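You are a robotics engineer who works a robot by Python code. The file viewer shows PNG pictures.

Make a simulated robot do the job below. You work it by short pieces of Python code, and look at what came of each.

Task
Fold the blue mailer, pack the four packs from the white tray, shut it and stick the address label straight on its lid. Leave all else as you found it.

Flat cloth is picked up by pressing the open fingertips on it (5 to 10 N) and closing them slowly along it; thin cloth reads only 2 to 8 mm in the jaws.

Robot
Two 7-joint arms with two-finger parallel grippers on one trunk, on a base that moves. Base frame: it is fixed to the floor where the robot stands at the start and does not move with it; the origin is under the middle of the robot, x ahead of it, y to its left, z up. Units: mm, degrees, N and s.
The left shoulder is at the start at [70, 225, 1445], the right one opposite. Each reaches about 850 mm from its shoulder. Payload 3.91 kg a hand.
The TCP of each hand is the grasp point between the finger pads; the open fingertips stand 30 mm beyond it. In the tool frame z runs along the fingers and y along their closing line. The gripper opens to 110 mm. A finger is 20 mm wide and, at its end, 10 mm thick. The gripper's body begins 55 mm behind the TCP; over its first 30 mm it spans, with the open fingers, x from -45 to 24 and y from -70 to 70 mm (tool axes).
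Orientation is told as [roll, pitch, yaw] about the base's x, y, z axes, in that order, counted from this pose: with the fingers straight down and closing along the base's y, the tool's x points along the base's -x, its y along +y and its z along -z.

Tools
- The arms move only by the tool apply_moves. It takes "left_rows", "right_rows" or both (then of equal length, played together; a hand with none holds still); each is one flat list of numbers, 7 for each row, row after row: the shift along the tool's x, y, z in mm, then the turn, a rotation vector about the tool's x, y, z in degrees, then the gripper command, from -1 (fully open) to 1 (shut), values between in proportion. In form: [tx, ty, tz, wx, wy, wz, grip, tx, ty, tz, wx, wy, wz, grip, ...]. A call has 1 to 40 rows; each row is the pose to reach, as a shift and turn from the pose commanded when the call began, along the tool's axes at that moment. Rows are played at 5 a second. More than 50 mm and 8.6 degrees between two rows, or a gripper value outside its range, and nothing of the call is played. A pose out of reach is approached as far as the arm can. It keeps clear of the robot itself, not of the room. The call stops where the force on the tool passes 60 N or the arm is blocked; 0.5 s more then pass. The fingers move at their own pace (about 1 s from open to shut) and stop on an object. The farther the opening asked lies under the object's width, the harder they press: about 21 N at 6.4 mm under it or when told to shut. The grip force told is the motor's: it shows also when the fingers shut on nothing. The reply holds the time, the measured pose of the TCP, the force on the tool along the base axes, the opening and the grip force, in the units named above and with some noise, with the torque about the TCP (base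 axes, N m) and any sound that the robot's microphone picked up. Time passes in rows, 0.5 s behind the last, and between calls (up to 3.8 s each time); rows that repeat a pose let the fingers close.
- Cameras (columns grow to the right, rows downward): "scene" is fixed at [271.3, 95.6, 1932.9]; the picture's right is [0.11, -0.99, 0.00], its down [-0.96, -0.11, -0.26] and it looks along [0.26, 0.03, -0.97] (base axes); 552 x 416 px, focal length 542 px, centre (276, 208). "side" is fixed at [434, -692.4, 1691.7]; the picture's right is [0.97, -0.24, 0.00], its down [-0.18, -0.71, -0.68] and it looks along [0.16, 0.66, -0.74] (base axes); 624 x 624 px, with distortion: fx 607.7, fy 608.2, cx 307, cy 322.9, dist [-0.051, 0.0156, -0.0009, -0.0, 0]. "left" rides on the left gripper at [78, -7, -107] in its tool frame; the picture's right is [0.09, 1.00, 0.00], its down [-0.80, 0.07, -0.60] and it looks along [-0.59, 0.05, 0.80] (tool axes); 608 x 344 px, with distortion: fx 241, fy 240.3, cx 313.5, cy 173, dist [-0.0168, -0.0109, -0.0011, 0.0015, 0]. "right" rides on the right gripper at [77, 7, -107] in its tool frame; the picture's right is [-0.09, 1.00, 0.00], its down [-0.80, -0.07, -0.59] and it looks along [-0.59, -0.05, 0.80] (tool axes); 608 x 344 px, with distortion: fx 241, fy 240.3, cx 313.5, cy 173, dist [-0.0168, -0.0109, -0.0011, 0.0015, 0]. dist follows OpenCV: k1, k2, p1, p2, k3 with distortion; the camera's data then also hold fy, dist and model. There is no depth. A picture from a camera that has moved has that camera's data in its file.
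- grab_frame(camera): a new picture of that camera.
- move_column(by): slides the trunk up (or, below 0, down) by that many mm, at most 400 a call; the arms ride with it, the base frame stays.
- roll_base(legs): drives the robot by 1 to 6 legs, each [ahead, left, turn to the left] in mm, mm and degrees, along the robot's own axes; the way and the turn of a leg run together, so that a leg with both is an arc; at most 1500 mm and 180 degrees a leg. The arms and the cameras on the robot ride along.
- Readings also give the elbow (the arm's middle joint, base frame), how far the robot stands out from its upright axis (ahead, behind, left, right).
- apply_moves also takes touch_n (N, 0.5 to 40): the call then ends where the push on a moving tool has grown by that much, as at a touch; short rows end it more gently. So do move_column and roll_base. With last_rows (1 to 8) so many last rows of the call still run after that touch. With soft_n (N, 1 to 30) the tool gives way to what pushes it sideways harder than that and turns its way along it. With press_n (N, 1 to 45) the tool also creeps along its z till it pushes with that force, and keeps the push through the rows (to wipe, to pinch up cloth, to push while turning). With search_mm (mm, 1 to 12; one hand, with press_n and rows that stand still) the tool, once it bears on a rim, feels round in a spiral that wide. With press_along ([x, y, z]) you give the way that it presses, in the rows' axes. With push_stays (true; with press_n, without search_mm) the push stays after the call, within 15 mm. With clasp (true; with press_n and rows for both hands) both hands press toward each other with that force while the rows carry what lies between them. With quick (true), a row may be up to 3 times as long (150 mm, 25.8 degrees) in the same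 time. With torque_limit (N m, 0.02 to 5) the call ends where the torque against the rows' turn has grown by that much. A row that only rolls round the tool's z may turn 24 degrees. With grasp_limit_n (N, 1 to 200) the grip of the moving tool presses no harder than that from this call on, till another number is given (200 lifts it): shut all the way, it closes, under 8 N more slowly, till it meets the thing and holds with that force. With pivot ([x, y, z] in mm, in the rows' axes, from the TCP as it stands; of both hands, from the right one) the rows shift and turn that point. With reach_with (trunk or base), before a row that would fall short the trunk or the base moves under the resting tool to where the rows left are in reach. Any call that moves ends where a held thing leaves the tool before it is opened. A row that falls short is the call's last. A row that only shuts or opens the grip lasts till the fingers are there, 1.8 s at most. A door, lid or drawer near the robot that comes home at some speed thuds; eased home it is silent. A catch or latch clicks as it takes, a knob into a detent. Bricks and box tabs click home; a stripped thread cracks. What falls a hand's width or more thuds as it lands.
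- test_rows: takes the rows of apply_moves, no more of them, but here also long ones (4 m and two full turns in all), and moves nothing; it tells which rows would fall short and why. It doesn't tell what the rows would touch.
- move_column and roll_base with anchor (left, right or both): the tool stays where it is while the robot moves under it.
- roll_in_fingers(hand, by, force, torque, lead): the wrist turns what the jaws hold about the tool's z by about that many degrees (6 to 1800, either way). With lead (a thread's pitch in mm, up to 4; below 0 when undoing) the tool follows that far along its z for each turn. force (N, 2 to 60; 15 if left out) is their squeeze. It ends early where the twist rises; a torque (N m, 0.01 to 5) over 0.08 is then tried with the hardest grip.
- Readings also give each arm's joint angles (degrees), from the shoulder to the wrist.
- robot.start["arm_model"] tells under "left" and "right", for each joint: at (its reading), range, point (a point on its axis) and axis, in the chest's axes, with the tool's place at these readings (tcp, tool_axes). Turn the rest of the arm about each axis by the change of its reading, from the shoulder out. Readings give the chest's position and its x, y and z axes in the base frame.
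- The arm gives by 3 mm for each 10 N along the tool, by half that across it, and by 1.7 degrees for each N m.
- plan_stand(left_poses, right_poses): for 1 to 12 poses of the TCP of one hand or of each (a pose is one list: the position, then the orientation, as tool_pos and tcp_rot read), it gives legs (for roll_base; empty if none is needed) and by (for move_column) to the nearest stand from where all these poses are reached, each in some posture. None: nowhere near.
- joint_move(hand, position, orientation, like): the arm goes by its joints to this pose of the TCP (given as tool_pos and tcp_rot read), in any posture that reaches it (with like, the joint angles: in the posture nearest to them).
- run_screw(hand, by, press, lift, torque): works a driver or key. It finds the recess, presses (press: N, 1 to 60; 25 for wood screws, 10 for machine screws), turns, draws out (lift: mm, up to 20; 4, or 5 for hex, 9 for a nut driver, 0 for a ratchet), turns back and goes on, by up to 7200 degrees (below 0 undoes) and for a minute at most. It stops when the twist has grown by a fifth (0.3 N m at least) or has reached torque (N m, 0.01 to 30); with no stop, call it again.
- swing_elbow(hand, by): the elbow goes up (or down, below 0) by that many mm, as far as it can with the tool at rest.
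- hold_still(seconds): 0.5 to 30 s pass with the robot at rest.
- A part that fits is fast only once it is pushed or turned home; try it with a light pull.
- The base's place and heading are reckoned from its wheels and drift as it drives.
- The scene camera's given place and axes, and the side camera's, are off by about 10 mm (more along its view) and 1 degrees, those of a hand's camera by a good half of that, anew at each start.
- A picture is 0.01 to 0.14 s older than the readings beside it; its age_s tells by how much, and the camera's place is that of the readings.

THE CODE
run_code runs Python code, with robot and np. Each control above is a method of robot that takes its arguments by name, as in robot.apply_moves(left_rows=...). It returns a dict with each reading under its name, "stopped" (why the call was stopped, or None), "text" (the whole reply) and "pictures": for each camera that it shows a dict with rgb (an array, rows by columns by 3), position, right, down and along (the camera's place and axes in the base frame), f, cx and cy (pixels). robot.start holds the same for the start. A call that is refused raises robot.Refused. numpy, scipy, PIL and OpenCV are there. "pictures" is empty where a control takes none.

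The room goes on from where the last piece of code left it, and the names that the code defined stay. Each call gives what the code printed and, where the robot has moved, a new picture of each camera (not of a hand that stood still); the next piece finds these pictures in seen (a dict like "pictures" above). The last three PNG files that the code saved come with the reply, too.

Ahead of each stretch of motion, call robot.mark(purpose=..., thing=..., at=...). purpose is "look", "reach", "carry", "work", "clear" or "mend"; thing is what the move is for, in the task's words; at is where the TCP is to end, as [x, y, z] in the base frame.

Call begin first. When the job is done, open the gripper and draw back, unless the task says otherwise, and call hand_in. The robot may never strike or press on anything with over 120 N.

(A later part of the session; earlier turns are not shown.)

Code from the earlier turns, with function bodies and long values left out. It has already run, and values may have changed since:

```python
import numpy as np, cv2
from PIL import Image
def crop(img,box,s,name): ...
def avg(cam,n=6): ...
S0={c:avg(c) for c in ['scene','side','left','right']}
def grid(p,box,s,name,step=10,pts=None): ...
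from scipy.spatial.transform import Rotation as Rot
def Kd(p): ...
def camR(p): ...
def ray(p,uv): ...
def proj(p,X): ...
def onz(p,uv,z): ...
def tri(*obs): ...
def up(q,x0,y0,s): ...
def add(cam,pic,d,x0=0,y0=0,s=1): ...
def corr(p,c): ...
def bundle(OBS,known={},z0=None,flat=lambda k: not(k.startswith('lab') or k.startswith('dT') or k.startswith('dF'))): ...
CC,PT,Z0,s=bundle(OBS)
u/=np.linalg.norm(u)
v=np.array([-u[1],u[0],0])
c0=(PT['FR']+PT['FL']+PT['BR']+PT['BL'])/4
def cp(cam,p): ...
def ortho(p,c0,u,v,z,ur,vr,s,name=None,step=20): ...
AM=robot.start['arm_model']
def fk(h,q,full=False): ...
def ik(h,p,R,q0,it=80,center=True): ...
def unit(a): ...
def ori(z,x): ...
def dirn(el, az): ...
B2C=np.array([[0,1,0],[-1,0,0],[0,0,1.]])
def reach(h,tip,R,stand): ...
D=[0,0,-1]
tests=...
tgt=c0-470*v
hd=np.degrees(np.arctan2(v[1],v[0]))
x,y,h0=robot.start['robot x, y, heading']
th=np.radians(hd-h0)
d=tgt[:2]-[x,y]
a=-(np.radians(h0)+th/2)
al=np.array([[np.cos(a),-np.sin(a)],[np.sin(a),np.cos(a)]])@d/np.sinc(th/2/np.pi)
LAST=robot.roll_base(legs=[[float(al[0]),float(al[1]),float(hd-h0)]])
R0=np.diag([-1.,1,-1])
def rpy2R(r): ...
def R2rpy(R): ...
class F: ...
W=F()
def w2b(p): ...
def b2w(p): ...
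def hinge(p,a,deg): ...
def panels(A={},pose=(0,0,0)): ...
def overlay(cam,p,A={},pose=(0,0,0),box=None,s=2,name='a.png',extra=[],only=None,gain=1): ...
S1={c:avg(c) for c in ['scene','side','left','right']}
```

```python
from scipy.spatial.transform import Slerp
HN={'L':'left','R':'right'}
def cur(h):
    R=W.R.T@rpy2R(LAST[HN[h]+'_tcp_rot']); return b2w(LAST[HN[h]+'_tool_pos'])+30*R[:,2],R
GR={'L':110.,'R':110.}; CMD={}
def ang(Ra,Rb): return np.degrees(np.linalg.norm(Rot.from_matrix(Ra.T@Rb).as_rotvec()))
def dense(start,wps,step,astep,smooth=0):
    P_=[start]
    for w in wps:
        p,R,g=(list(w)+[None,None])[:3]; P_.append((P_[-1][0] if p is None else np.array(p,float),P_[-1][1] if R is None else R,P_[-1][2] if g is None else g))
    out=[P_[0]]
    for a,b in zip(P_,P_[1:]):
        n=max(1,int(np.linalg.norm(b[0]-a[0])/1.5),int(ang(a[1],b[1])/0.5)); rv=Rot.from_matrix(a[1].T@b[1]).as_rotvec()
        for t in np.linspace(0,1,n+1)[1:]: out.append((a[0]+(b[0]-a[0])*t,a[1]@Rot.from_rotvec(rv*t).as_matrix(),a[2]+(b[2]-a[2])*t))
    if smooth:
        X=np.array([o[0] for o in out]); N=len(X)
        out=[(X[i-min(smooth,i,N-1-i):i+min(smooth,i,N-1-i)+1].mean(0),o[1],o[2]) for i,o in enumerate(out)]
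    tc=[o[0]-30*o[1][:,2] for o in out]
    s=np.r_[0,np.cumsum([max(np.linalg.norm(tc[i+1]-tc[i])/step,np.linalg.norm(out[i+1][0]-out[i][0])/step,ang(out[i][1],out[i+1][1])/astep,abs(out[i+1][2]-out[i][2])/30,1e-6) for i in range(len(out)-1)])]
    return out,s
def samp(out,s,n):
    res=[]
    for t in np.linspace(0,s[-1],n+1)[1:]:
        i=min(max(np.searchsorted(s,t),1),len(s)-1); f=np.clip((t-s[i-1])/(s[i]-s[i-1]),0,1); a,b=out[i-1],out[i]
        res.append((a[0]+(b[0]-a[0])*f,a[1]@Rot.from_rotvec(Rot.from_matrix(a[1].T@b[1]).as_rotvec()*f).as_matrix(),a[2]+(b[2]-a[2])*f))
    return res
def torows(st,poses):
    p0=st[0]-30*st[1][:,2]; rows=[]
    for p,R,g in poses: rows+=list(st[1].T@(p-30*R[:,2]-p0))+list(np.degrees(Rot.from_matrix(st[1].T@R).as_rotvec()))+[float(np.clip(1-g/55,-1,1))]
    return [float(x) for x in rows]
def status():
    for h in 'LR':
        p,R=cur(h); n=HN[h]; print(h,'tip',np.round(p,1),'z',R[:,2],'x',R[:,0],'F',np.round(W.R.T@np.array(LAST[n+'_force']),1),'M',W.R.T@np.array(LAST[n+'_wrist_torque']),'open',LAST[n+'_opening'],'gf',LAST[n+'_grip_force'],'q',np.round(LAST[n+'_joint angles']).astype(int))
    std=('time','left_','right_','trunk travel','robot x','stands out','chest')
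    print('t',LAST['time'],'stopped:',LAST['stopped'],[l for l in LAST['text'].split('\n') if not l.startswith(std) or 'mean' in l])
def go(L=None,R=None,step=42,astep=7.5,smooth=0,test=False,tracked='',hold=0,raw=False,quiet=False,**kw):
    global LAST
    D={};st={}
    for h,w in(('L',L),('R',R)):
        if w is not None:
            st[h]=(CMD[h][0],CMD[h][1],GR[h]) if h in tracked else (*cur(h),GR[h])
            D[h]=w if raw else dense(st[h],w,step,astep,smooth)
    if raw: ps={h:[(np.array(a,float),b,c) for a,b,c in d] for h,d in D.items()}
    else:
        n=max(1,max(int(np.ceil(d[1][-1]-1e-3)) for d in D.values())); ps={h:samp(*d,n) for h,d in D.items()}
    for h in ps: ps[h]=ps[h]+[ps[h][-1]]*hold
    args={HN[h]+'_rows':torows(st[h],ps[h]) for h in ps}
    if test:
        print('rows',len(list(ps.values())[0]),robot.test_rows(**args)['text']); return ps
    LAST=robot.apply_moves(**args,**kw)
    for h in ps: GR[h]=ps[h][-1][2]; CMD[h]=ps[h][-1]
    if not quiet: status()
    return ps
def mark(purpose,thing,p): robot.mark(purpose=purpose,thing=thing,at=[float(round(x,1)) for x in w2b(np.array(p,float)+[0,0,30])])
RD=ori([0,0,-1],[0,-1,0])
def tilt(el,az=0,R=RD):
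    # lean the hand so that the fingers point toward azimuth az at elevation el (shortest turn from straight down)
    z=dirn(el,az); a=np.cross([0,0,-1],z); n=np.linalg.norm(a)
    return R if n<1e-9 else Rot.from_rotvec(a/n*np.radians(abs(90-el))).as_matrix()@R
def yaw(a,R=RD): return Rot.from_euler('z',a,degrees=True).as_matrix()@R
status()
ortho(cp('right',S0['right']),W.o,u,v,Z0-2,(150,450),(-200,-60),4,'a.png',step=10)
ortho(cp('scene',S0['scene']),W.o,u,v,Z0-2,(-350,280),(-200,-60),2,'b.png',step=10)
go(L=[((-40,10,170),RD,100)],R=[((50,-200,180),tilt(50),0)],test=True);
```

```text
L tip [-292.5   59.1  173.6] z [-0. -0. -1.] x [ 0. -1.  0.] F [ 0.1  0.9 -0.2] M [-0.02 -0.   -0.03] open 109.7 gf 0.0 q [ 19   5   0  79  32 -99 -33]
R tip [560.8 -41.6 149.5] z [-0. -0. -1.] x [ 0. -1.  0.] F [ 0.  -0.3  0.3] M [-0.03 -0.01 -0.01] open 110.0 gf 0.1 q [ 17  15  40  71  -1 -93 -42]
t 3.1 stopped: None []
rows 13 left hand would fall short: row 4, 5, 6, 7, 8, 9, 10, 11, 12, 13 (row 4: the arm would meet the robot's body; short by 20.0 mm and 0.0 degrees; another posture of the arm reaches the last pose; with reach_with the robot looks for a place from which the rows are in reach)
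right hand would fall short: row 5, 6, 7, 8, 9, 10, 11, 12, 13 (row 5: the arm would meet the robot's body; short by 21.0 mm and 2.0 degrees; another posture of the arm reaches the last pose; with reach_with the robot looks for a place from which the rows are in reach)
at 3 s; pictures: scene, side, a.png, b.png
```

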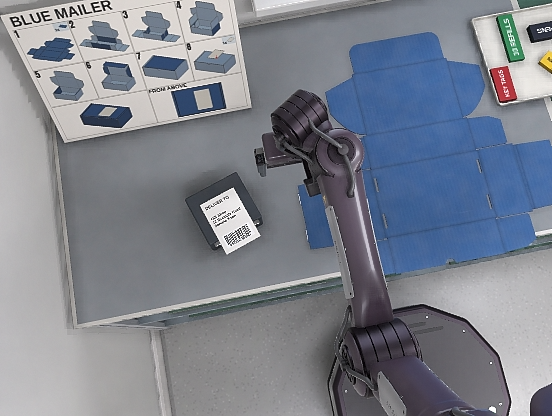

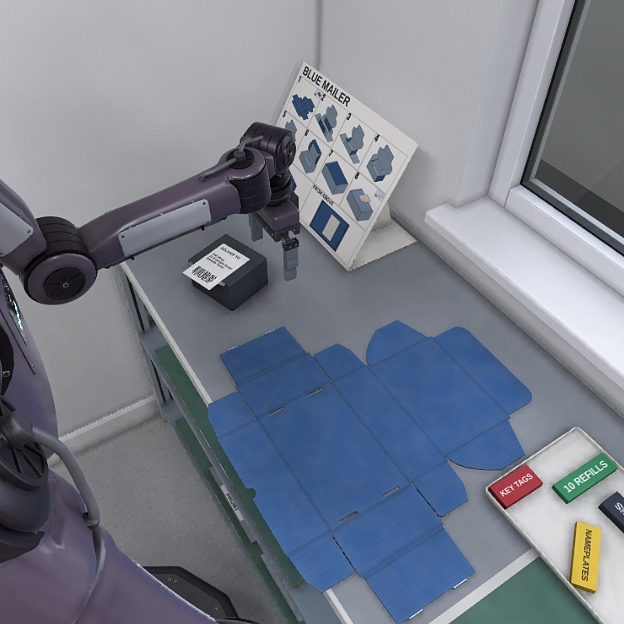

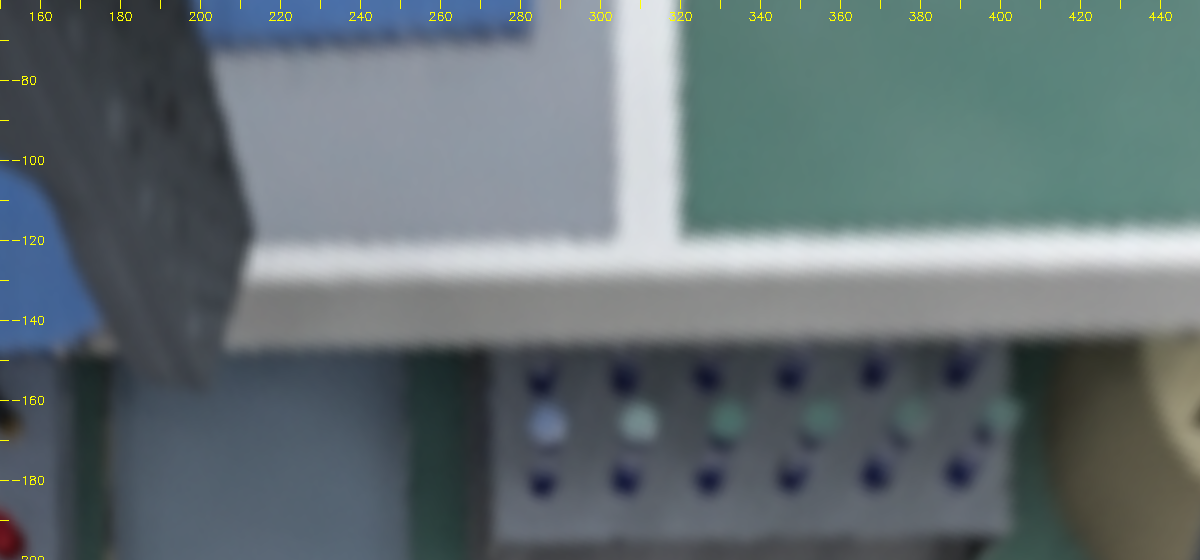

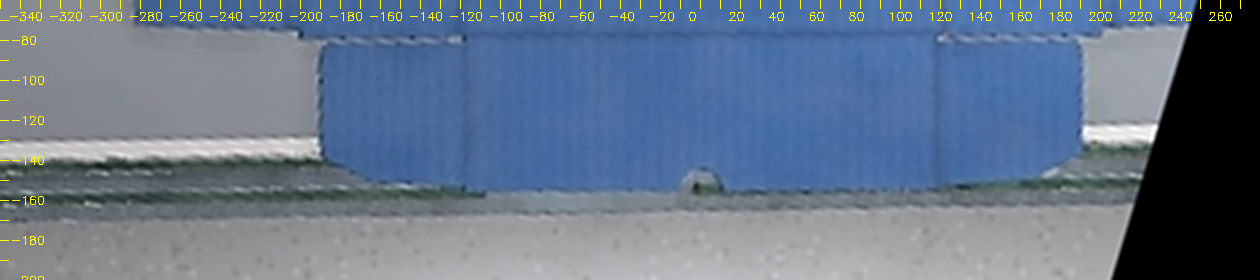

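```python
go(L=[((-40,10,170),RD,100)],test=True);
go(R=[((50,-200,180),tilt(50),0)],test=True);
go(R=[((50,-200,180),tilt(50,40),0)],test=True);
def chest():
    return np.array(LAST['chest position']),np.array(LAST['chest axes']).T
def tochest(tip,R,dz=0):
    c,A=chest(); c=c+[0,0,dz]; return A.T@(w2b(np.array(tip,float)-30*R[:,2])-c),A.T@W.R@R
def family(h,tip,R,dz=0,N=40,seed=0):
    p,Rc=tochest(tip,R,dz); rs=np.random.RandomState(seed); rg=np.array(AM[HN[h]]['range']); out=[]
    for k in range(N):
        q0=rs.uniform(rg[:,0]*0.6,rg[:,1]*0.6); q0[3]=rs.uniform(40,120)
        q,e,a=ik(HN[h],p,Rc,q0,it=40,center=False)
        if e<1 and a<0.5: out.append((q,fk(HN[h],q,True)[2]))
    out.sort(key=lambda o:abs(o[1][3][1])); return out
for h,t,R in [('L',(-40,10,170),RD),('R',(50,-200,180),tilt(50))]:
    for q,pts in family(h,t,R): print(h,np.round(q).astype(int),'elbow',np.round(pts[3]),'j5',np.round(pts[4]))
```

```text
rows 7 left hand would fall short: row 2, 3, 4, 5, 6, 7 (row 2: the arm would meet the robot's body; short by 12.0 mm and 0.0 degrees; another posture of the arm reaches the last pose; with reach_with the robot looks for a place from which the rows are in reach)
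rows 13 right hand would fall short: row 5, 6, 7, 8, 9, 10, 11, 12, 13 (row 5: the arm would meet the robot's body; short by 21.0 mm and 2.0 degrees; another posture of the arm reaches the last pose; with reach_with the robot looks for a place from which the rows are in reach)
rows 13 right hand would fall short: row 7, 8, 9, 10, 11, 12, 13 (row 7: the arm would meet the robot's body; short by 20.0 mm and 2.0 degrees; another posture of the arm reaches the last pose; with reach_with the robot looks for a place from which the rows are in reach)
L [  23  -15    0   68  -82 -104   88] elbow [ 197.  149. -258.] j5 [ 481.  117. -267.]
L [  23  -15    0   69  -81 -104   87] elbow [ 196.  149. -259.] j5 [ 480.  118. -267.]
L [  21  -14   -3   72  -73 -102   80] elbow [ 189.  154. -264.] j5 [ 472.  117. -265.]
L [  21  -14   -3   72  -72 -102   80] elbow [ 188.  155. -265.] j5 [ 471.  117. -265.]
L [  20  -13   -4   74  -67 -101   75] elbow [ 182.  158. -268.] j5 [ 465.  116. -264.]
L [  18  -11   -8   77  -55 -100   65] elbow [ 173.  164. -273.] j5 [ 454.  112. -263.]
L [  16  -11   -9   79  -48 -100   60] elbow [ 168.  167. -276.] j5 [ 447.  109. -262.]
L [  16  -11  -10   79  -47 -100   59] elbow [ 167.  168. -276.] j5 [ 446.  108. -262.]
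L [  16  -10  -10   79  -45 -100   57] elbow [ 166.  169. -277.] j5 [ 444.  107. -262.]
L [ 15 -10 -12  80 -40 -99  54] elbow [ 163.  171. -278.] j5 [ 441.  105. -261.]
L [ 14  -8 -16  82 -25 -99  42] elbow [ 157.  178. -282.] j5 [ 429.   95. -261.]
L [ 14  -7 -18  83 -16 -99  36] elbow [ 155.  182. -283.] j5 [ 424.   88. -260.]
L [ 14  -7 -18  83 -16 -99  35] elbow [ 155.  182. -283.] j5 [ 424.   88. -260.]
L [  27   -6  -43   68   82 -104  -41] elbow [ 212.  183. -258.] j5 [ 429.   -3. -267.]
L [  27   -6  -43   68   82 -104  -41] elbow [ 212.  183. -258.] j5 [ 429.   -3. -267.]
L [ 14  -7 -20  83 -10 -99  31] elbow [ 154.  184. -284.] j5 [ 420.   83. -260.]
L [ 14  -6 -22  84  -4 -99  26] elbow [ 154.  186. -284.] j5 [ 418.   78. -260.]
L [ 14  -5 -25  83  10 -99  16] elbow [ 157.  190. -284.] j5 [ 413.   65. -260.]
L [ 14  -5 -26  83  12 -99  14] elbow [ 158.  190. -283.] j5 [ 412.   63. -260.]
L [ 15  -5 -27  83  15 -99  12] elbow [ 159.  191. -283.] j5 [ 412.   60. -260.]
L [  19   -4  -35   79   47 -100  -12] elbow [ 177.  192. -276.] j5 [ 412.   30. -262.]
L [ 16  -4 -30  82  29 -99   2] elbow [ 165.  193. -281.] j5 [ 410.   47. -261.]
L [ 17  -4 -32  81  35 -99  -3] elbow [ 169.  193. -280.] j5 [ 410.   41. -261.]
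L [ 17  -4 -32  81  34 -99  -3] elbow [ 168.  193. -280.] j5 [ 410.   42. -261.]
L [ 61  14 -78  68 -82 -27 139] elbow [ 325.  281. -139.] j5 [ 510.   67. -182.]
L [ 61  14 -79  68 -82 -27 139] elbow [ 326.  281. -138.] j5 [ 510.   67. -182.]
R [-64 -20 -33 123  28 -16 -36] elbow [-178. -112. -138.] j5 [  74.  -32. -247.]
R [-64 -20 -33 123  28 -16 -36] elbow [-178. -112. -138.] j5 [  73.  -32. -247.]
R [-64 -20 -33 123  28 -16 -36] elbow [-178. -112. -138.] j5 [  73.  -32. -247.]
R [-64 -20 -33 123  28 -16 -36] elbow [-178. -112. -138.] j5 [  73.  -32. -247.]
R [-64 -20 -33 123  28 -16 -36] elbow [-178. -112. -138.] j5 [  73.  -32. -247.]
R [-64 -20 -33 123  28 -16 -36] elbow [-178. -112. -138.] j5 [  73.  -32. -247.]
R [-64 -20 -33 123  28 -16 -36] elbow [-178. -112. -138.] j5 [  73.  -32. -247.]
R [-64 -20 -33 123  28 -16 -36] elbow [-178. -112. -138.] j5 [  73.  -32. -247.]
R [-64 -20 -33 123  28 -16 -36] elbow [-178. -112. -138.] j5 [  73.  -32. -247.]
R [-64 -20 -33 123  28 -16 -36] elbow [-178. -112. -138.] j5 [  73.  -32. -247.]
R [-64 -20 -33 123  28 -16 -36] elbow [-178. -112. -138.] j5 [  73.  -32. -247.]
R [-61 -15 -35 123  34 -18 -33] elbow [-177. -137. -156.] j5 [  72.  -33. -249.]
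R [-57 -10 -37 123  38 -19 -30] elbow [-173. -158. -171.] j5 [  71.  -33. -251.]
R [-56  -9 -38 123  40 -19 -29] elbow [-171. -165. -176.] j5 [  70.  -33. -251.]
R [-48   1 -45 122  50 -23 -23] elbow [-149. -214. -211.] j5 [  67.  -33. -257.]
R [-48   1 -46 122  51 -24 -23] elbow [-147. -217. -213.] j5 [  67.  -33. -257.]
R [-46   3 -47 121  53 -25 -22] elbow [-141. -225. -218.] j5 [  67.  -33. -258.]
R [-45   4 -48 121  54 -25 -21] elbow [-138. -229. -221.] j5 [  66.  -33. -259.]
R [-41   8 -52 121  59 -27 -18] elbow [-119. -251. -235.] j5 [  65.  -34. -262.]
R [-33  14 -59 120  67 -32 -14] elbow [ -85. -280. -254.] j5 [  62.  -35. -267.]
R [-28  16 -63 119  71 -34 -12] elbow [ -65. -292. -262.] j5 [  61.  -36. -270.]
R [-27  17 -65 119  72 -35 -12] elbow [ -59. -295. -264.] j5 [  61.  -36. -271.]
R [-22  19 -69 119  76 -37 -10] elbow [ -38. -305. -270.] j5 [  60.  -37. -275.]
R [  63   19 -140  124   21  -94  115] elbow [ 315. -312. -141.] j5 [ 160. -113. -275.]
R [  63   20 -139  124   21  -94  115] elbow [ 315. -312. -141.] j5 [ 160. -113. -275.]
R [-15  22 -76 118  82 -41  -7] elbow [  -4. -317. -277.] j5 [  59.  -39. -280.]
R [-15  22 -76 118  82 -41  -7] elbow [  -4. -317. -277.] j5 [  59.  -39. -280.]
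R [  34   27  -97  119  -73 -100  169] elbow [ 217. -343. -229.] j5 [ 196.  -60. -254.]
at 3 s; pictures: scene, side
```

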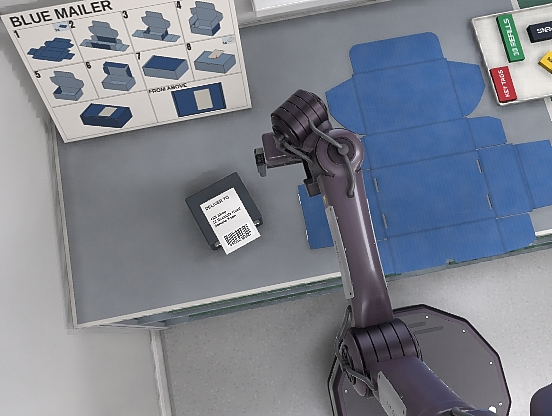

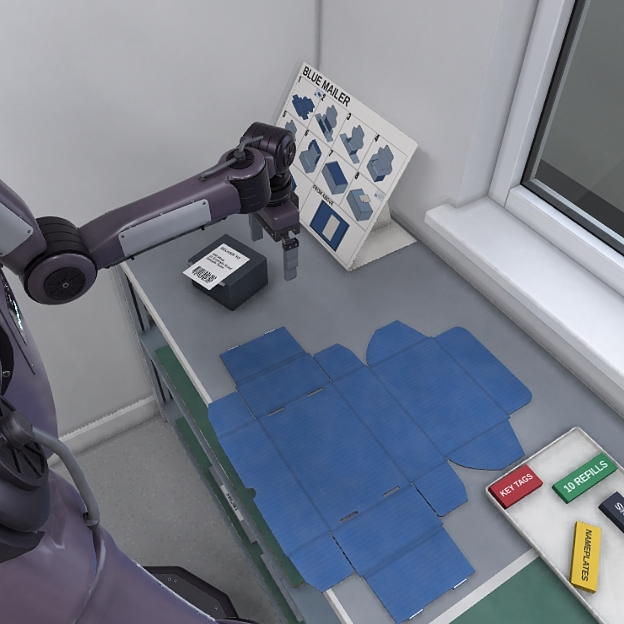

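```python
import re
def tst(h,wps,step=20,astep=6):
    st=(*cur(h),GR[h]); d=dense(st,wps,step,astep); n=min(40,int(np.ceil(d[1][-1]))); ps=samp(*d,n)
    r=robot.test_rows(**{HN[h]+'_rows':torows(st,ps)}); t=r['text']; m=re.search(r'row (\d+): ([^;]*);([^;]*)',t)
    q=np.array(LAST[HN[h]+'_joint angles']); k=int(m.group(1)) if m else n
    for p,R,g in ps[:k]:
        pc,Rc=tochest(p,R); q,e,a=ik(HN[h],pc,Rc,q,it=15,center=False)
    return (t if not m else (k,n,m.group(2),m.group(3),np.round(ps[k-1][0]))),np.round(q).astype(int),np.round(fk(HN[h],q,True)[2][3])
r=robot.test_rows(left_rows=[0,0,0,0,0,0,-1]);print(r.keys())
for vv,ww in [(60,174),(140,174),(60,250),(-20,174),(60,60),(100,300)]:
    print(vv,ww,tst('L',[((-293,vv,ww),),((60,vv,ww),)]))
for el,az in [(70,-90),(55,-90),(55,-45),(60,0),(40,-90)]:
    print(el,az,tst('L',[((-293,30,174),tilt(el,az)),((60,30,174),)]))
```

```text
dict_keys(['stopped', 'text', 'every row is in reach', 'pictures'])
60 174 ((6, 18, "the arm would meet the robot's body", ' short by 18.0 mm and 0.0 degrees', array([-176.,   60.,  174.])), array([ 21,   0, -15,  77,  37, -99, -22]), array([ 190.,  222., -273.]))
140 174 ((16, 22, "the arm would meet the robot's body", ' short by 8.0 mm and 0.0 degrees', array([-58., 140., 174.])), array([ 43, -16, -12,  40,  34, -84, -15]), array([ 277.,  140., -195.]))
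60 250 ((2, 22, "the arm would meet the robot's body", ' short by 18.0 mm and 0.0 degrees', array([-293.,   60.,  213.])), array([  21,    8,   -3,   82,   32, -105,  -32]), array([ 190.,  265., -270.]))
-20 174 ((4, 22, "the arm would meet the robot's body", ' short by 19.0 mm and 0.0 degrees', array([-293.,  -19.,  174.])), array([   5,    7,   -1,   96,   35, -103,  -34]), array([ 111.,  264., -295.]))
60 60 ((13, 24, "the arm would meet the robot's body", ' short by 7.0 mm and 0.0 degrees', array([-154.,   60.,   60.])), array([ 23, -10,  -4,  54,  35, -76, -27]), array([ 199.,  171., -263.]))
100 300 ((2, 25, "the arm would meet the robot's body", ' short by 9.0 mm and 0.0 degrees', array([-293.,   71.,  211.])), array([  23,    7,   -3,   79,   32, -104,  -32]), array([ 201.,  262., -266.]))
70 -90 ((14, 22, "the arm would meet the robot's body", ' short by 18.0 mm and 0.0 degrees', array([-93.,  30., 174.])), array([ 14, -16,   0,  83,  36, -98, -32]), array([ 157.,  145., -274.]))
55 -90 ((14, 24, "the arm would meet the robot's body", ' short by 16.0 mm and 0.0 degrees', array([-136.,   30.,  174.])), array([  20,  -20,   25,   80,   31, -104,  -47]), array([ 182.,  129., -259.]))
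55 -45 ((4, 24, "the arm would meet the robot's body", ' short by 7.0 mm and 6.0 degrees', array([-293.,   40.,  174.])), array([ 16, -16,  33,  91,  25, -91, -56]), array([ 164.,  153., -274.]))
60 0 ((4, 23, "the arm would meet the robot's body", ' short by 4.0 mm and 3.0 degrees', array([-293.,   36.,  174.])), array([  3, -14,  17, 101,  26, -75, -46]), array([  98.,  158., -291.]))
40 -90 ((14, 27, "the arm would meet the robot's body", ' short by 17.0 mm and 0.0 degrees', array([-191.,   30.,  174.])), array([  31,  -16,   47,   69,   25, -112,  -56]), array([ 227.,  158., -243.]))
at 3 s; pictures: scene, side
```

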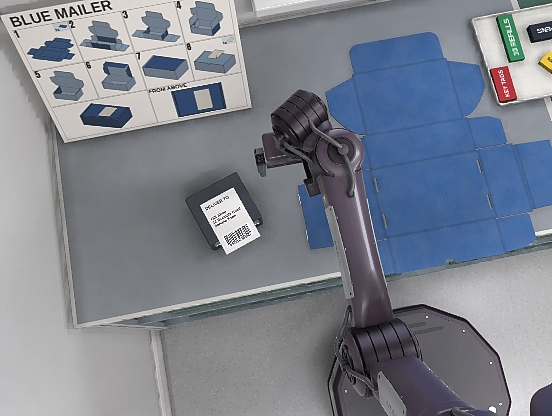

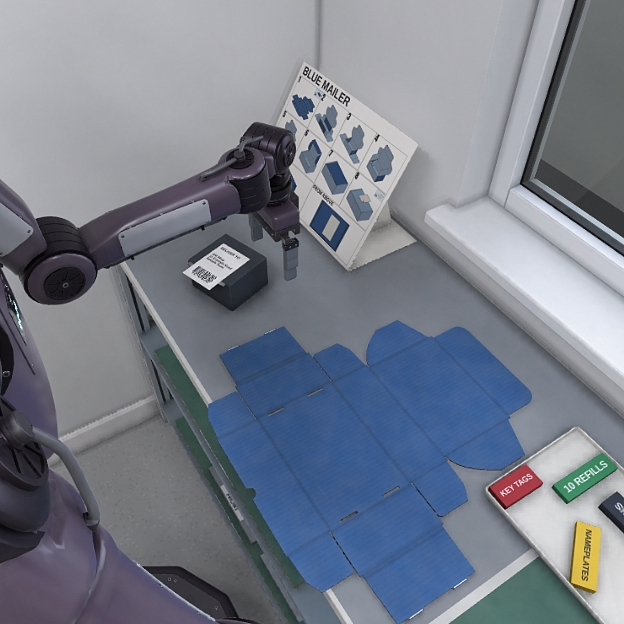

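```python
def segd(p,a,b):
    t=np.clip((p-a)@(b-a)/((b-a)@(b-a)),0,1); return np.linalg.norm(p-a-t*(b-a))
def camd(h,q):
    P_,R,pts,ax=fk(HN[h],q,True); c=P_+R@np.array([78,-7 if h=='L' else 7,-107.])
    return segd(c,pts[4]-30*ax[4],pts[4]+30*ax[4])
for q in ([18.9,5.1,-.1,79,32.2,-99.2,-33.4],[21,0,-15,77,37,-99,-22],[21,8,-3,82,32,-105,-32],[5,7,-1,96,35,-103,-34],[23,7,-3,79,32,-104,-32],[14,-16,0,83,36,-98,-32]): print(q,round(camd('L',q),1))
def fam(h,tip,R,dz=0,N=60,show=5):
    o=[(q,p) for q,p in family(h,tip,R,dz,N) if q[1]>-8 and camd(h,q)>66]
    if not o: print(h,tip,'none'); return []
    o.sort(key=lambda a:a[0][4]); idx=sorted(set(np.linspace(0,len(o)-1,show).astype(int)))
    print(h,tip,'z',R[:,2],'x',R[:,0],dz)
    for i in idx: q,p=o[i]; print('     ',np.round(q).astype(int),'elbow',np.round(p[3]),'j5',np.round(p[4]),round(camd(h,q)))
    return o
for dz in (0,-100):
    fam('L',(-40,10,0),RD,dz); fam('L',(-40,10,0),tilt(65),dz); fam('L',(-40,10,0),tilt(60,-90),dz); fam('L',(-40,10,0),tilt(65,-45,yaw(-45)),dz)
    fam('R',(60,-145,-30),tilt(50),dz); fam('R',(60,-145,-30),tilt(50,45,yaw(45)),dz); fam('R',(200,115,0),RD,dz)
```

```text
[18.9, 5.1, -0.1, 79, 32.2, -99.2, -33.4] 55.6
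[21, 0, -15, 77, 37, -99, -22] 47.7
[21, 8, -3, 82, 32, -105, -32] 49.7
[5, 7, -1, 96, 35, -103, -34] 52.9
[23, 7, -3, 79, 32, -104, -32] 50.5
[14, -16, 0, 83, 36, -98, -32] 55.6
L (-40, 10, 0) z [ 0.  0. -1.] x [ 0. -1.  0.] 0
      [ 50  -1 -86  30 -55 -22 112] elbow [ 294.  200. -192.] j5 [ 495.   71. -349.] 179
      [ 32   0 -41  39 -40 -57  72] elbow [ 237.  213. -246.] j5 [ 466.  105. -379.] 139
      [ 26  -2 -32  44 -28 -65  55] elbow [ 211.  204. -261.] j5 [ 446.  100. -387.] 119
      [ 22  -5 -26  47 -14 -68  39] elbow [ 193.  191. -269.] j5 [ 431.   88. -391.] 103
      [ 20  -7 -23  47  -5 -69  29] elbow [ 186.  181. -271.] j5 [ 423.   78. -392.] 94
L (-40, 10, 0) z [ 0.    0.42 -0.91] x [ 0.   -0.91 -0.42] 0
      [  48   15 -103   64  -25  -41  121] elbow [ 280.  283. -202.] j5 [ 391.   87. -378.] 179
      [ 17  12 -58  66   0 -51  59] elbow [ 164.  274. -280.] j5 [ 344.   94. -410.] 135
      [ 10   7 -47  65   9 -50  40] elbow [ 134.  247. -292.] j5 [ 331.   81. -415.] 123
      [  9   5 -44  65  12 -49  35] elbow [ 127.  238. -294.] j5 [ 329.   77. -416.] 121
      [  2  -8 -26  64  23 -44   6] elbow [  95.  177. -295.] j5 [ 322.   50. -413.] 117
L (-40, 10, 0) z [ 0.5   0.   -0.87] x [ 0. -1. -0.] 0
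      [ 32   7 -30  32 -54 -26  65] elbow [ 237.  251. -245.] j5 [ 471.  214. -405.] 159
      [ 37  10 -51  32 -53 -11  80] elbow [ 254.  264. -230.] j5 [ 482.  203. -392.] 174
      [ 27   2 -12  34 -52 -40  51] elbow [ 218.  234. -258.] j5 [ 454.  216. -418.] 140
      [ 22  -4   5  38 -44 -53  35] elbow [ 197.  208. -269.] j5 [ 435.  207. -427.] 117
      [  52   15 -104   43  -33   17  120] elbow [ 295.  286. -184.] j5 [ 473.  174. -377.] 159
L (-40, 10, 0) z [ 0.3   0.3  -0.91] x [-0.64 -0.64 -0.42] 0
      [ 21  18 -53  63 -28 -32  32] elbow [ 182.  306. -265.] j5 [ 393.  166. -396.] 139
      [ 27  21 -64  64 -27 -28  42] elbow [ 204.  318. -250.] j5 [ 399.  164. -391.] 147
      [ 13  12 -35  64 -26 -38  13] elbow [ 146.  275. -285.] j5 [ 380.  165. -406.] 126
      [  47   23 -100   64  -22  -18   72] elbow [ 272.  323. -195.] j5 [ 408.  152. -378.] 168
      [  4  -4 -11  65 -16 -47 -20] elbow [ 104.  203. -297.] j5 [ 357.  145. -416.] 114
R (60, -145, -30) z [ 0.    0.64 -0.77] x [ 0.   -0.77 -0.64] 0
      [-27  -7 -24  75  26  -9  -1] elbow [ -53. -177. -272.] j5 [ 131.  -55. -453.] 157
      [-17   7 -48  73  38 -20  21] elbow [  -9. -248. -290.] j5 [ 125.  -64. -463.] 148
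      [-13  11 -55  73  40 -23  27] elbow [   9. -264. -292.] j5 [ 124.  -69. -466.] 146
      [ -8  14 -65  72  43 -28  35] elbow [  34. -281. -293.] j5 [ 124.  -76. -470.] 144
      [  4  19 -85  72  46 -39  52] elbow [  90. -304. -288.] j5 [ 128.  -92. -475.] 142
R (60, -145, -30) z [-0.45  0.45 -0.77] x [ 0.54 -0.54 -0.64] 0
      [-24   1  -8  79 -23 -20 -23] elbow [ -40. -229. -281.] j5 [ 178. -193. -462.] 147
      [-19  17 -28  80 -13 -15  -4] elbow [ -13. -300. -280.] j5 [ 185. -198. -458.] 151
      [-12  25 -43  80  -5 -13   9] elbow [  20. -340. -273.] j5 [ 189. -200. -456.] 153
      [ -1  33 -63  80   3 -13  24] elbow [  70. -372. -261.] j5 [ 193. -202. -455.] 156
      [  45   27 -137   78   28  -25   75] elbow [ 249. -346. -204.] j5 [ 216. -212. -454.] 165
R (200, 115, 0) none
L (-40, 10, 0) z [ 0.  0. -1.] x [ 0. -1.  0.] -100
      [ 43   8 -56  56 -75 -50 116] elbow [ 278.  254. -210.] j5 [ 509.   96. -270.] 173
      [ 29   1 -28  59 -68 -75  92] elbow [ 225.  223. -254.] j5 [ 487.  117. -300.] 139
      [ 20  -3 -20  66 -48 -84  67] elbow [ 187.  205. -274.] j5 [ 455.  113. -312.] 110
      [ 16  -4 -20  70 -27 -87  47] elbow [ 167.  197. -281.] j5 [ 433.   99. -315.] 89
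      [ 14  -5 -22  72  -8 -87  31] elbow [ 157.  191. -284.] j5 [ 420.   83. -316.] 74
L (-40, 10, 0) z [ 0.    0.42 -0.91] x [ 0.   -0.91 -0.42] -100
      [ 53  23 -94  84 -44 -50 130] elbow [ 291.  327. -171.] j5 [ 404.   89. -280.] 180
      [ 14  18 -50  88  -5 -67  58] elbow [ 147.  302. -279.] j5 [ 345.  103. -329.] 119
      [ 10  15 -47  88   3 -67  46] elbow [ 131.  288. -286.] j5 [ 336.   95. -333.] 109
      [  3   5 -39  87  24 -64  17] elbow [  97.  240. -298.] j5 [ 319.   65. -338.] 93
      [ -2  -7 -30  85  38 -58  -9] elbow [  73.  179. -297.] j5 [ 318.   35. -331.] 97
L (-40, 10, 0) z [ 0.5   0.   -0.87] x [ 0. -1. -0.] -100
      [ 21   4  -8  60 -73 -51  76] elbow [ 193.  247. -271.] j5 [ 470.  227. -336.] 147
      [ 23   8 -14  60 -73 -46  80] elbow [ 199.  261. -267.] j5 [ 475.  227. -330.] 154
      [ 27  15 -29  61 -70 -33  89] elbow [ 214.  293. -252.] j5 [ 483.  222. -315.] 167
      [ 33  21 -44  63 -66 -22  97] elbow [ 232.  320. -232.] j5 [ 488.  214. -302.] 176
      [ 58  29 -94  70 -44   6 124] elbow [ 294.  356. -145.] j5 [ 480.  187. -281.] 167
L (-40, 10, 0) z [ 0.3   0.3  -0.91] x [-0.64 -0.64 -0.42] -100
      [ 19  24 -43  84 -43 -45  43] elbow [ 170.  335. -260.] j5 [ 403.  177. -308.] 131
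      [ 26  28 -54  84 -43 -40  52] elbow [ 195.  353. -239.] j5 [ 409.  174. -300.] 141
      [  9  14 -27  85 -41 -53  24] elbow [ 127.  289. -287.] j5 [ 387.  176. -323.] 111
      [  58   32 -100   86  -32  -24   83] elbow [ 288.  369. -141.] j5 [ 417.  155. -279.] 169
      [ -2  -7  -8  87 -20 -65 -19] elbow [  73.  188. -298.] j5 [ 352.  146. -338.] 90
R (60, -145, -30) z [ 0.    0.64 -0.77] x [ 0.   -0.77 -0.64] -100
      [  65    1 -142   98  -47  -71 -170] elbow [ 331. -219. -139.] j5 [ 225.  -43. -337.] 177
      [-33   1 -36  99  37 -24  -4] elbow [ -85. -219. -260.] j5 [ 121.  -53. -369.] 141
      [-19  17 -56  97  49 -35  13] elbow [ -17. -296. -279.] j5 [ 117.  -65. -381.] 130
      [ -6  24 -73  96  55 -43  25] elbow [  42. -330. -280.] j5 [ 117.  -77. -389.] 124
      [ 14  29 -97  96  59 -55  43] elbow [ 128. -350. -265.] j5 [ 126.  -97. -398.] 120
R (60, -145, -30) z [-0.45  0.45 -0.77] x [ 0.54 -0.54 -0.64] -100
      [-35  -4  -3 103 -29 -35 -23] elbow [ -89. -202. -257.] j5 [ 168. -193. -380.] 130
      [-29  20 -22 104 -17 -29   0] elbow [ -54. -320. -258.] j5 [ 180. -204. -374.] 135
      [-19  35 -39 104  -8 -27  15] elbow [  -1. -384. -245.] j5 [ 187. -209. -371.] 140
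      [ -6  43 -57 104   0 -26  26] elbow [  52. -418. -229.] j5 [ 193. -212. -369.] 143
      [  58   37 -139  103   26  -33   70] elbow [ 268. -394. -141.] j5 [ 220. -219. -362.] 157
R (200, 115, 0) z [ 0.  0. -1.] x [ 0. -1.  0.] -100
      [ 61  10 -72  22 -67 -21  93] elbow [ 329. -259. -137.] j5 [ 590. -222. -248.] 175
      [ 52  11 -40  27 -63 -48  76] elbow [ 308. -269. -169.] j5 [ 576. -250. -268.] 150
      [ 40   7 -13  39 -48 -71  52] elbow [ 271. -258. -215.] j5 [ 546. -252. -294.] 110
      [ 35   4  -6  45 -33 -78  36] elbow [ 252. -243. -234.] j5 [ 529. -238. -302.] 89
      [ 34  -7   0  46  32 -78 -28] elbow [ 248. -187. -235.] j5 [ 524. -161. -303.] 76
at 3 s; pictures: none, as the robot has not moved
```

```python
def boxpts(lo,hi,d):
    ax=[np.linspace(a,b,max(2,int(np.ceil((b-a)/d))+1)) for a,b in zip(lo,hi)]; G=np.stack(np.meshgrid(*ax,indexing='ij'),-1)
    m=np.zeros(G.shape[:3],bool); m[[0,-1]]=True; m[:,[0,-1]]=True; m[:,:,[0,-1]]=True; return G[m]
_th=np.linspace(0,2*np.pi,36,endpoint=False)
_body=np.vstack([boxpts((-24,-70,-125),(24,70,-55),5),boxpts((-45,-35,-125),(-24,35,-55),5)])
_wr=np.array([[45*np.cos(t),45*np.sin(t),z] for t in _th for z in np.arange(-235,-124,8.)])
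_cam=boxpts((24,-27,-130),(95,27,-88),6)
def handpts(tip,R,g):
    f=np.vstack([boxpts((-10,0,8),(10,10,30),2.5),boxpts((-10,0,-55),(10,16,8),3)])+[0,g/2,0]
    o=np.array(tip,float)-30*R[:,2]
    return {k:o+P_@R.T for k,P_ in dict(fp=f,fm=f*[1,-1,1],body=_body,wrist=_wr,cam=_cam).items()}
def pdist(X,poly):
    n=unit(np.sum(np.cross(poly-poly[0],np.roll(poly,-1,0)-poly[0]),0)); a=unit(poly[1]-poly[0]); b=np.cross(n,a)
    Q=(X-poly[0])@np.c_[a,b]; h=(X-poly[0])@n; V=(poly-poly[0])@np.c_[a,b]; ins=np.zeros(len(X),bool); dm=np.full(len(X),1e9)
    for p,q in zip(V,np.roll(V,-1,0)):
        e=q-p; t=np.clip((Q-p)@e/(e@e),0,1); dm=np.minimum(dm,np.linalg.norm(Q-p-t[:,None]*e,axis=1))
        if abs(e[1])>1e-9: ins^=((p[1]>Q[:,1])!=(q[1]>Q[:,1]))&(Q[:,0]<p[0]+(Q[:,1]-p[1])*e[0]/e[1])
    return np.hypot(h,np.where(ins,0,dm)).min()
def clear(tip,R,g,A={},pose=(0,0,0),lim=12,other=None):
    H=handpts(tip,R,g); Pn=panels(A,pose); out={}
    for k,X in H.items():
        for n,poly in Pn.items():
            if np.linalg.norm(X.mean(0)-poly.mean(0))>260: continue
            d=pdist(X,poly)
            if d<lim: out[k+'-'+n]=round(d,1)
        dt=np.hypot(np.maximum(X[:,2]+2,0),np.maximum(-133+0.014*X[:,0]-X[:,1],0)).min()
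        if dt<lim: out[k+'-table']=round(dt,1)
    if other is not None:
        from scipy.spatial import cKDTree
        out['hands']=round(cKDTree(np.vstack(list(handpts(*other).values()))).query(np.vstack(list(H.values())))[0].min())
    return {k:float(x) for k,x in out.items()}
def jm(h,tip,R,like):
    global LAST
    pc,Rc=tochest(tip,R); q,e,a=ik(HN[h],pc,Rc,like,it=40,center=False); print('like',np.round(q),round(e,1),round(a,1),round(camd(h,q)))
    LAST=robot.joint_move(hand=HN[h],position=[float(x) for x in w2b(np.array(tip,float)-30*R[:,2])],orientation=[float(x) for x in R2rpy(W.R@R)],like=[float(x) for x in q]); status()
RF=tilt(45,35,yaw(35)); RL=tilt(75)
print(clear((60,-152,-32),RF,0),clear((60,-62,52),RF,0,{'f':112},other=((-40,20,0),RL,110)),clear((-40,20,0),RL,110,{'f':115,'b':105},lim=20))
fam('R',(95,-200,110),RF); fam('R',(60,-152,60),RF); fam('L',(-40,20,115),RL);
```

```text
{'fp-f': 9.4, 'fm-f': 2.4, 'fm-table': 8.4} {'fp-f': 2.9, 'fm-f': 0.2, 'hands': 44.0} {'fp-base': 0.0, 'fp-oL': 15.5, 'fp-table': 0.0, 'fm-base': 0.0, 'fm-table': 0.0, 'body-f': 19.9, 'body-l': 10.1, 'wrist-l': 10.1, 'wrist-t': 10.1}
R (95, -200, 110) z [-0.41  0.58 -0.71] x [ 0.41 -0.58 -0.71] 0
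      [-52  -4   0 115 -26 -23 -20] elbow [-160. -202. -198.] j5 [  85. -210. -345.] 143
      [-48  21 -17 116  -7 -20  -3] elbow [-133. -326. -202.] j5 [  91. -217. -342.] 146
      [-33  44 -42 116  14 -20  14] elbow [ -46. -423. -195.] j5 [  95. -223. -342.] 147
      [-13  54 -68 115  26 -23  25] elbow [  30. -456. -187.] j5 [  99. -228. -344.] 146
      [  50   43 -145  113   54  -37   52] elbow [ 228. -421. -157.] j5 [ 117. -244. -352.] 143
R (60, -152, 60) z [-0.41  0.58 -0.71] x [ 0.41 -0.58 -0.71] 0
      [-39  -2  -7 101 -18 -22 -20] elbow [-108. -209. -245.] j5 [ 134. -175. -394.] 144
      [-33  18 -25 101  -3 -19  -2] elbow [ -76. -308. -252.] j5 [ 139. -182. -392.] 146
      [-24  31 -41 101   7 -20  11] elbow [ -28. -365. -248.] j5 [ 143. -187. -392.] 147
      [-12  39 -58 101  15 -21  22] elbow [  24. -400. -240.] j5 [ 146. -191. -393.] 147
      [  49   34 -138   99   42  -38   66] elbow [ 248. -381. -179.] j5 [ 174. -211. -396.] 151
L (-40, 20, 115) z [ 0.    0.26 -0.97] x [ 0.   -0.97 -0.26] 0
      [ 44  19 -70  76 -61 -51 122] elbow [ 272.  306. -203.] j5 [ 455.   94. -258.] 176
      [ 20  11 -39  80 -43 -72  80] elbow [ 182.  272. -273.] j5 [ 420.  115. -293.] 133
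      [ 11   6 -33  84 -12 -77  46] elbow [ 140.  245. -290.] j5 [ 384.   97. -309.] 98
      [  9   2 -33  84   7 -77  26] elbow [ 127.  227. -294.] j5 [ 369.   76. -313.] 82
      [  7  -6 -30  81  37 -74  -7] elbow [ 118.  183. -292.] j5 [ 363.   36. -310.] 75
at 3 s; pictures: none, as the robot has not moved
```

```python
mark('reach','blue mailer base',(-40,20,0))
jm('L',(-40,20,120),RL,[22,13,-44,80,-42,-70,82])
S2L=avg('left',3)
mark('reach','blue mailer front wall',(60,-152,-35))
jm('R',(95,-200,115),RF,[-38,36,-33,116,7,-20,7])
S2R=avg('right',3)
LAST=robot.move_column(by=-90); status()
S3={c:avg(c,3) for c in ['left','right']}
overlay('left',S2L,name='a.png'); overlay('right',S2R,name='b.png'); overlay('left',S3['left'],name='c.png')
```

```text
like [ 21.  11. -39.  80. -46. -73.  83.] 0.0 0.0 134
L tip [-38.6  20.7 119.5] z [-0.01  0.26 -0.97] x [-0.   -0.97 -0.26] F [-0.2 -0.3 -0.1] M [-0.04 -0.01  0.  ] open 109.7 gf 0.0 q [ 19  11 -38  82 -44 -74  80]
R tip [560.6 -41.6 149.6] z [-0. -0. -1.] x [ 0. -1.  0.] F [-0.   0.3  0.2] M [-0.01 -0.01 -0.01] open 110.0 gf 0.0 q [ 17  15  40  71  -1 -93 -42]
t 6.0 stopped: None []
like [-40.  38. -32. 117.   7. -20.   9.] 0.0 0.0 146
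L tip [-39.6  20.5 119.1] z [-0.    0.26 -0.97] x [-0.   -0.97 -0.26] F [ 0.2 -0.8  0.9] M [0.03 0.   0.  ] open 109.7 gf 0.0 q [ 19  11 -38  81 -44 -74  80]
R tip [  94.  -200.1  114.1] z [-0.4   0.58 -0.71] x [ 0.4  -0.58 -0.7 ] F [ 0.1 -0.1  0.4] M [-0.02 -0.01  0.  ] open 110.0 gf 0.2 q [-40  38 -32 117   8 -20   9]
t 8.8 stopped: None []
L tip [-37.7  20.3  29.5] z [-0.    0.26 -0.97] x [-0.   -0.97 -0.26] F [ 0.5  0.5 -0.4] M [ 0.01  0.03 -0.03] open 109.7 gf 0.0 q [ 19  11 -38  81 -44 -74  80]
R tip [  96.4 -200.9   24.8] z [-0.4   0.58 -0.71] x [ 0.4  -0.58 -0.7 ] F [-0.5 -0.2  0.4] M [-0.01  0.01 -0.01] open 110.0 gf 0.2 q [-41  38 -32 117   8 -20   9]
t 10.4 stopped: None []
at 10 s; pictures: scene, right, left, side, a.png, b.png, c.png
```

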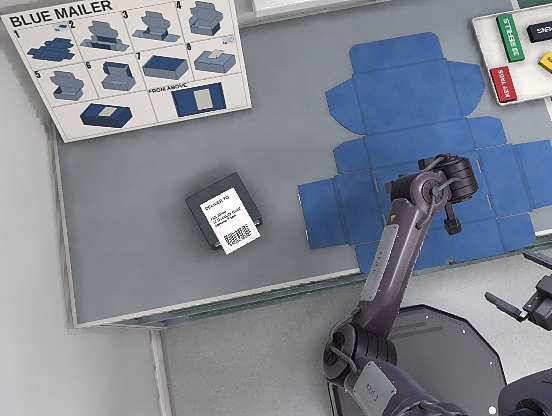

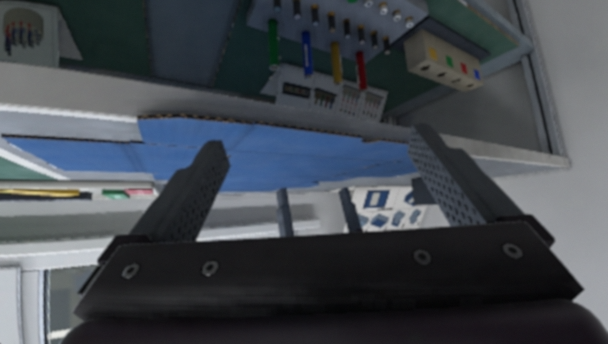

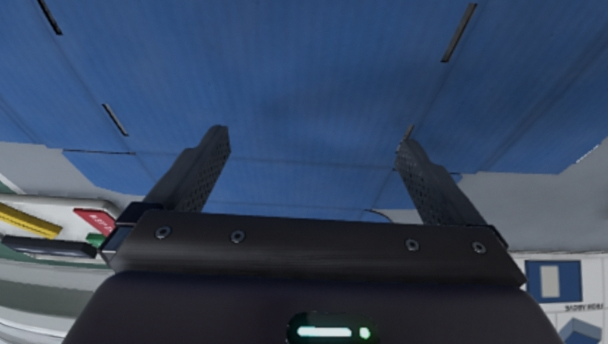

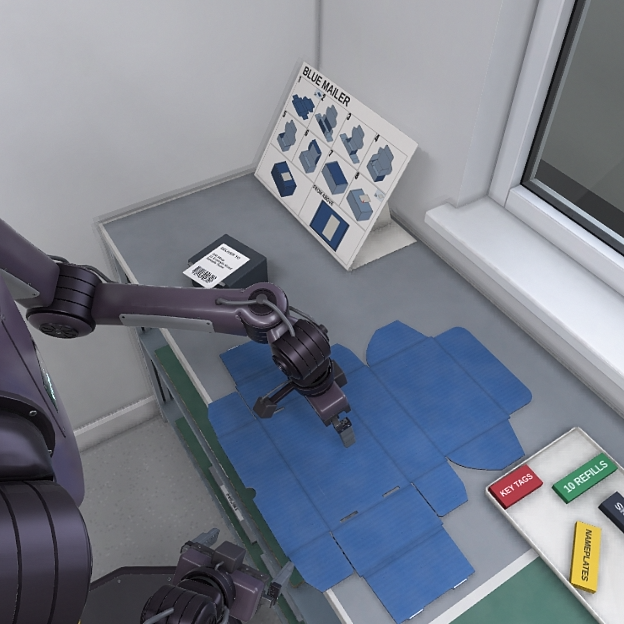

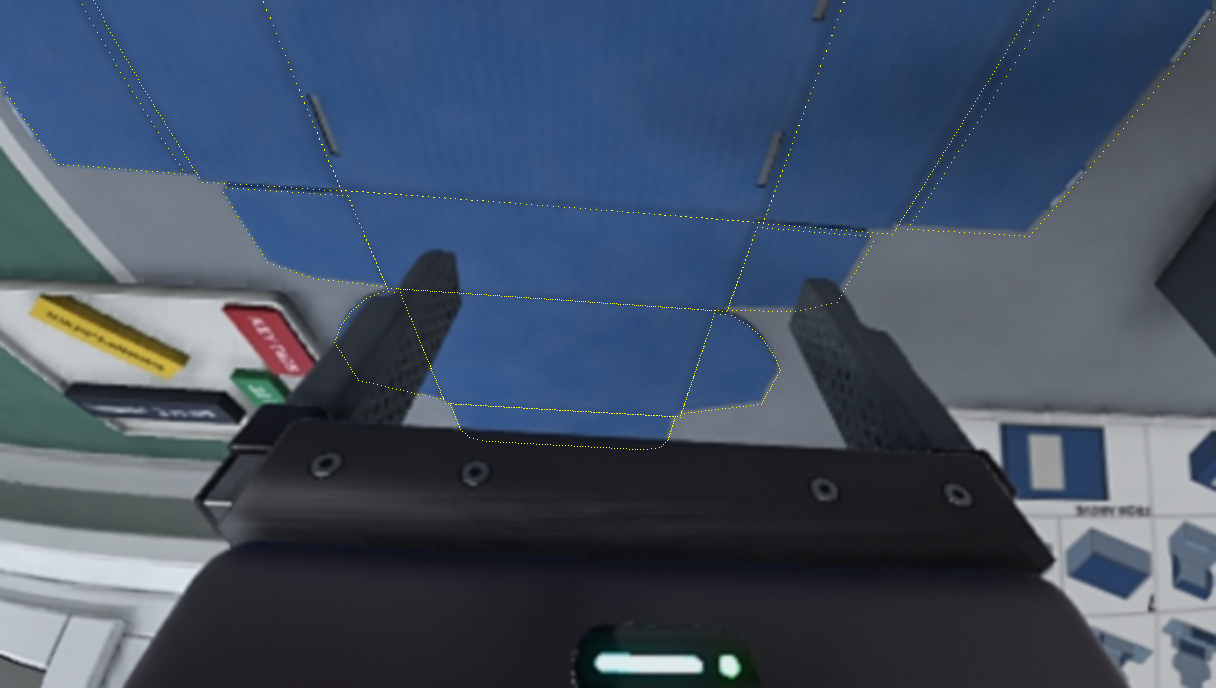

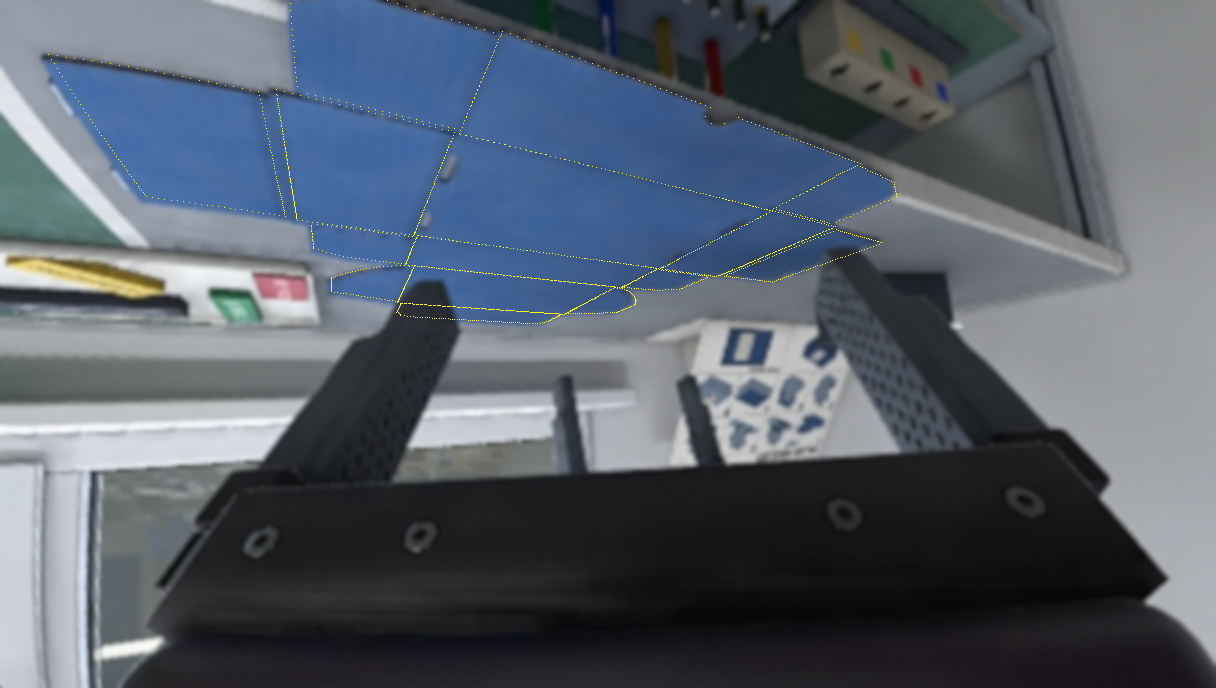

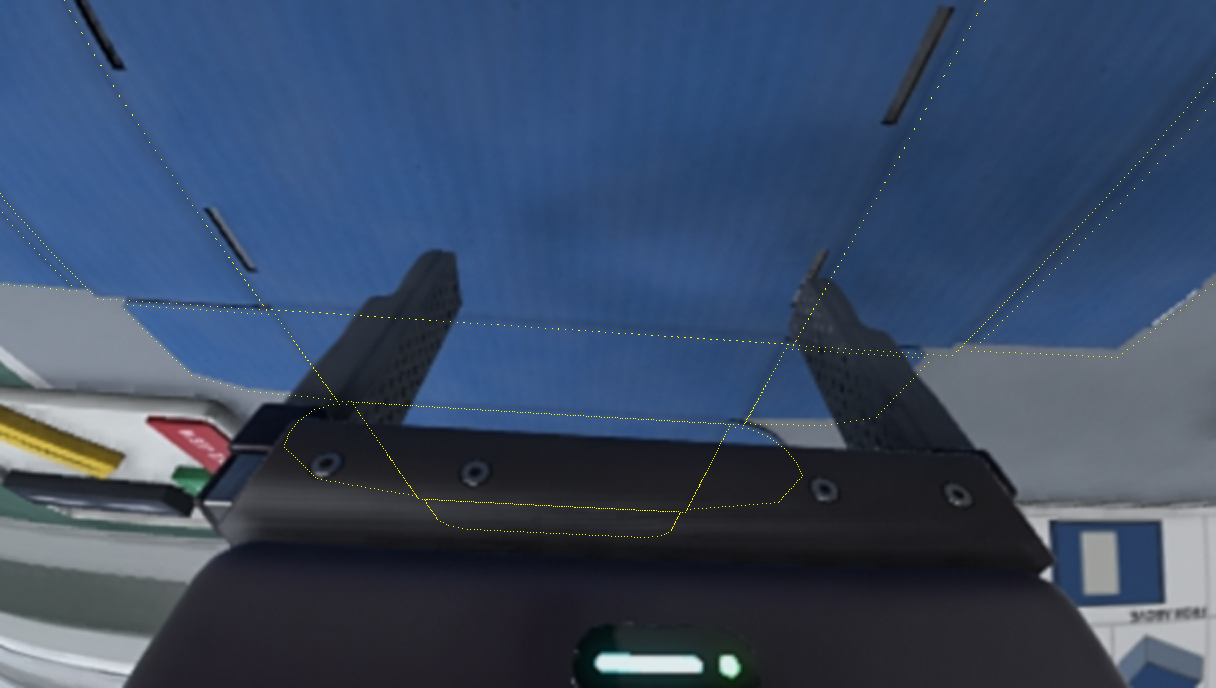

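```python
mark('reach','blue mailer base',(-38,20,0))
go(L=[((-38,20,9),RL,110)],R=[((76,-176,-22),RF,0)],step=20)
def along(h,d): return [float(x) for x in cur(h)[1].T@unit(d)]
mark('work','blue mailer base',(-38,20,0))
go(L=[(None,)],hold=4,press_n=15,press_along=along('L',(0,0,-1)),push_stays=True)
S4={c:avg(c,3) for c in ['left','right','side']}
overlay('right',S4['right'],name='a.png'); overlay('left',S4['left'],name='b.png')
```

```text
L tip [-40.8  19.3   9.5] z [ 0.    0.26 -0.97] x [ 0.   -0.97 -0.26] F [-0.8 -0.3  0.8] M [ 0.02 -0.01 -0.03] open 109.7 gf 0.1 q [ 20  12 -41  78 -40 -70  79]
R tip [  74.9 -174.6  -22.8] z [-0.4   0.58 -0.71] x [ 0.41 -0.58 -0.71] F [ 0.2 -0.1 -1.1] M [ 0.01 -0.   -0.03] open 0.0 gf 16.5 q [-32  30 -35 105   6 -18   7]
t 12.3 stopped: None ["left joints allow a turn about the tool's z of: [340.0, -160.0]", "right joints allow a turn about the tool's z of: [150.0, -210.0]"]
L tip [-40.3  20.3   1.5] z [ 0.    0.26 -0.97] x [-0.   -0.97 -0.26] F [-1.9 -3.9 15.5] M [-0.13  0.14  0.07] open 109.7 gf 0.0 q [ 21  12 -43  76 -38 -68  79]
R tip [  74.7 -174.5  -23. ] z [-0.4   0.58 -0.71] x [ 0.41 -0.58 -0.71] F [-0.2  0.3 -0.5] M [0.   0.   0.02] open 0.0 gf 16.4 q [-32  30 -35 105   6 -18   7]
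t 13.6 stopped: None ['left_mean force: [-2.32, 0.29, 10.49]', 'right_mean force: [0.02, -0.08, 0.11]', "left joints allow a turn about the tool's z of: [340.0, -150.0]"]
at 14 s; pictures: scene, right, left, side, a.png, b.png
```

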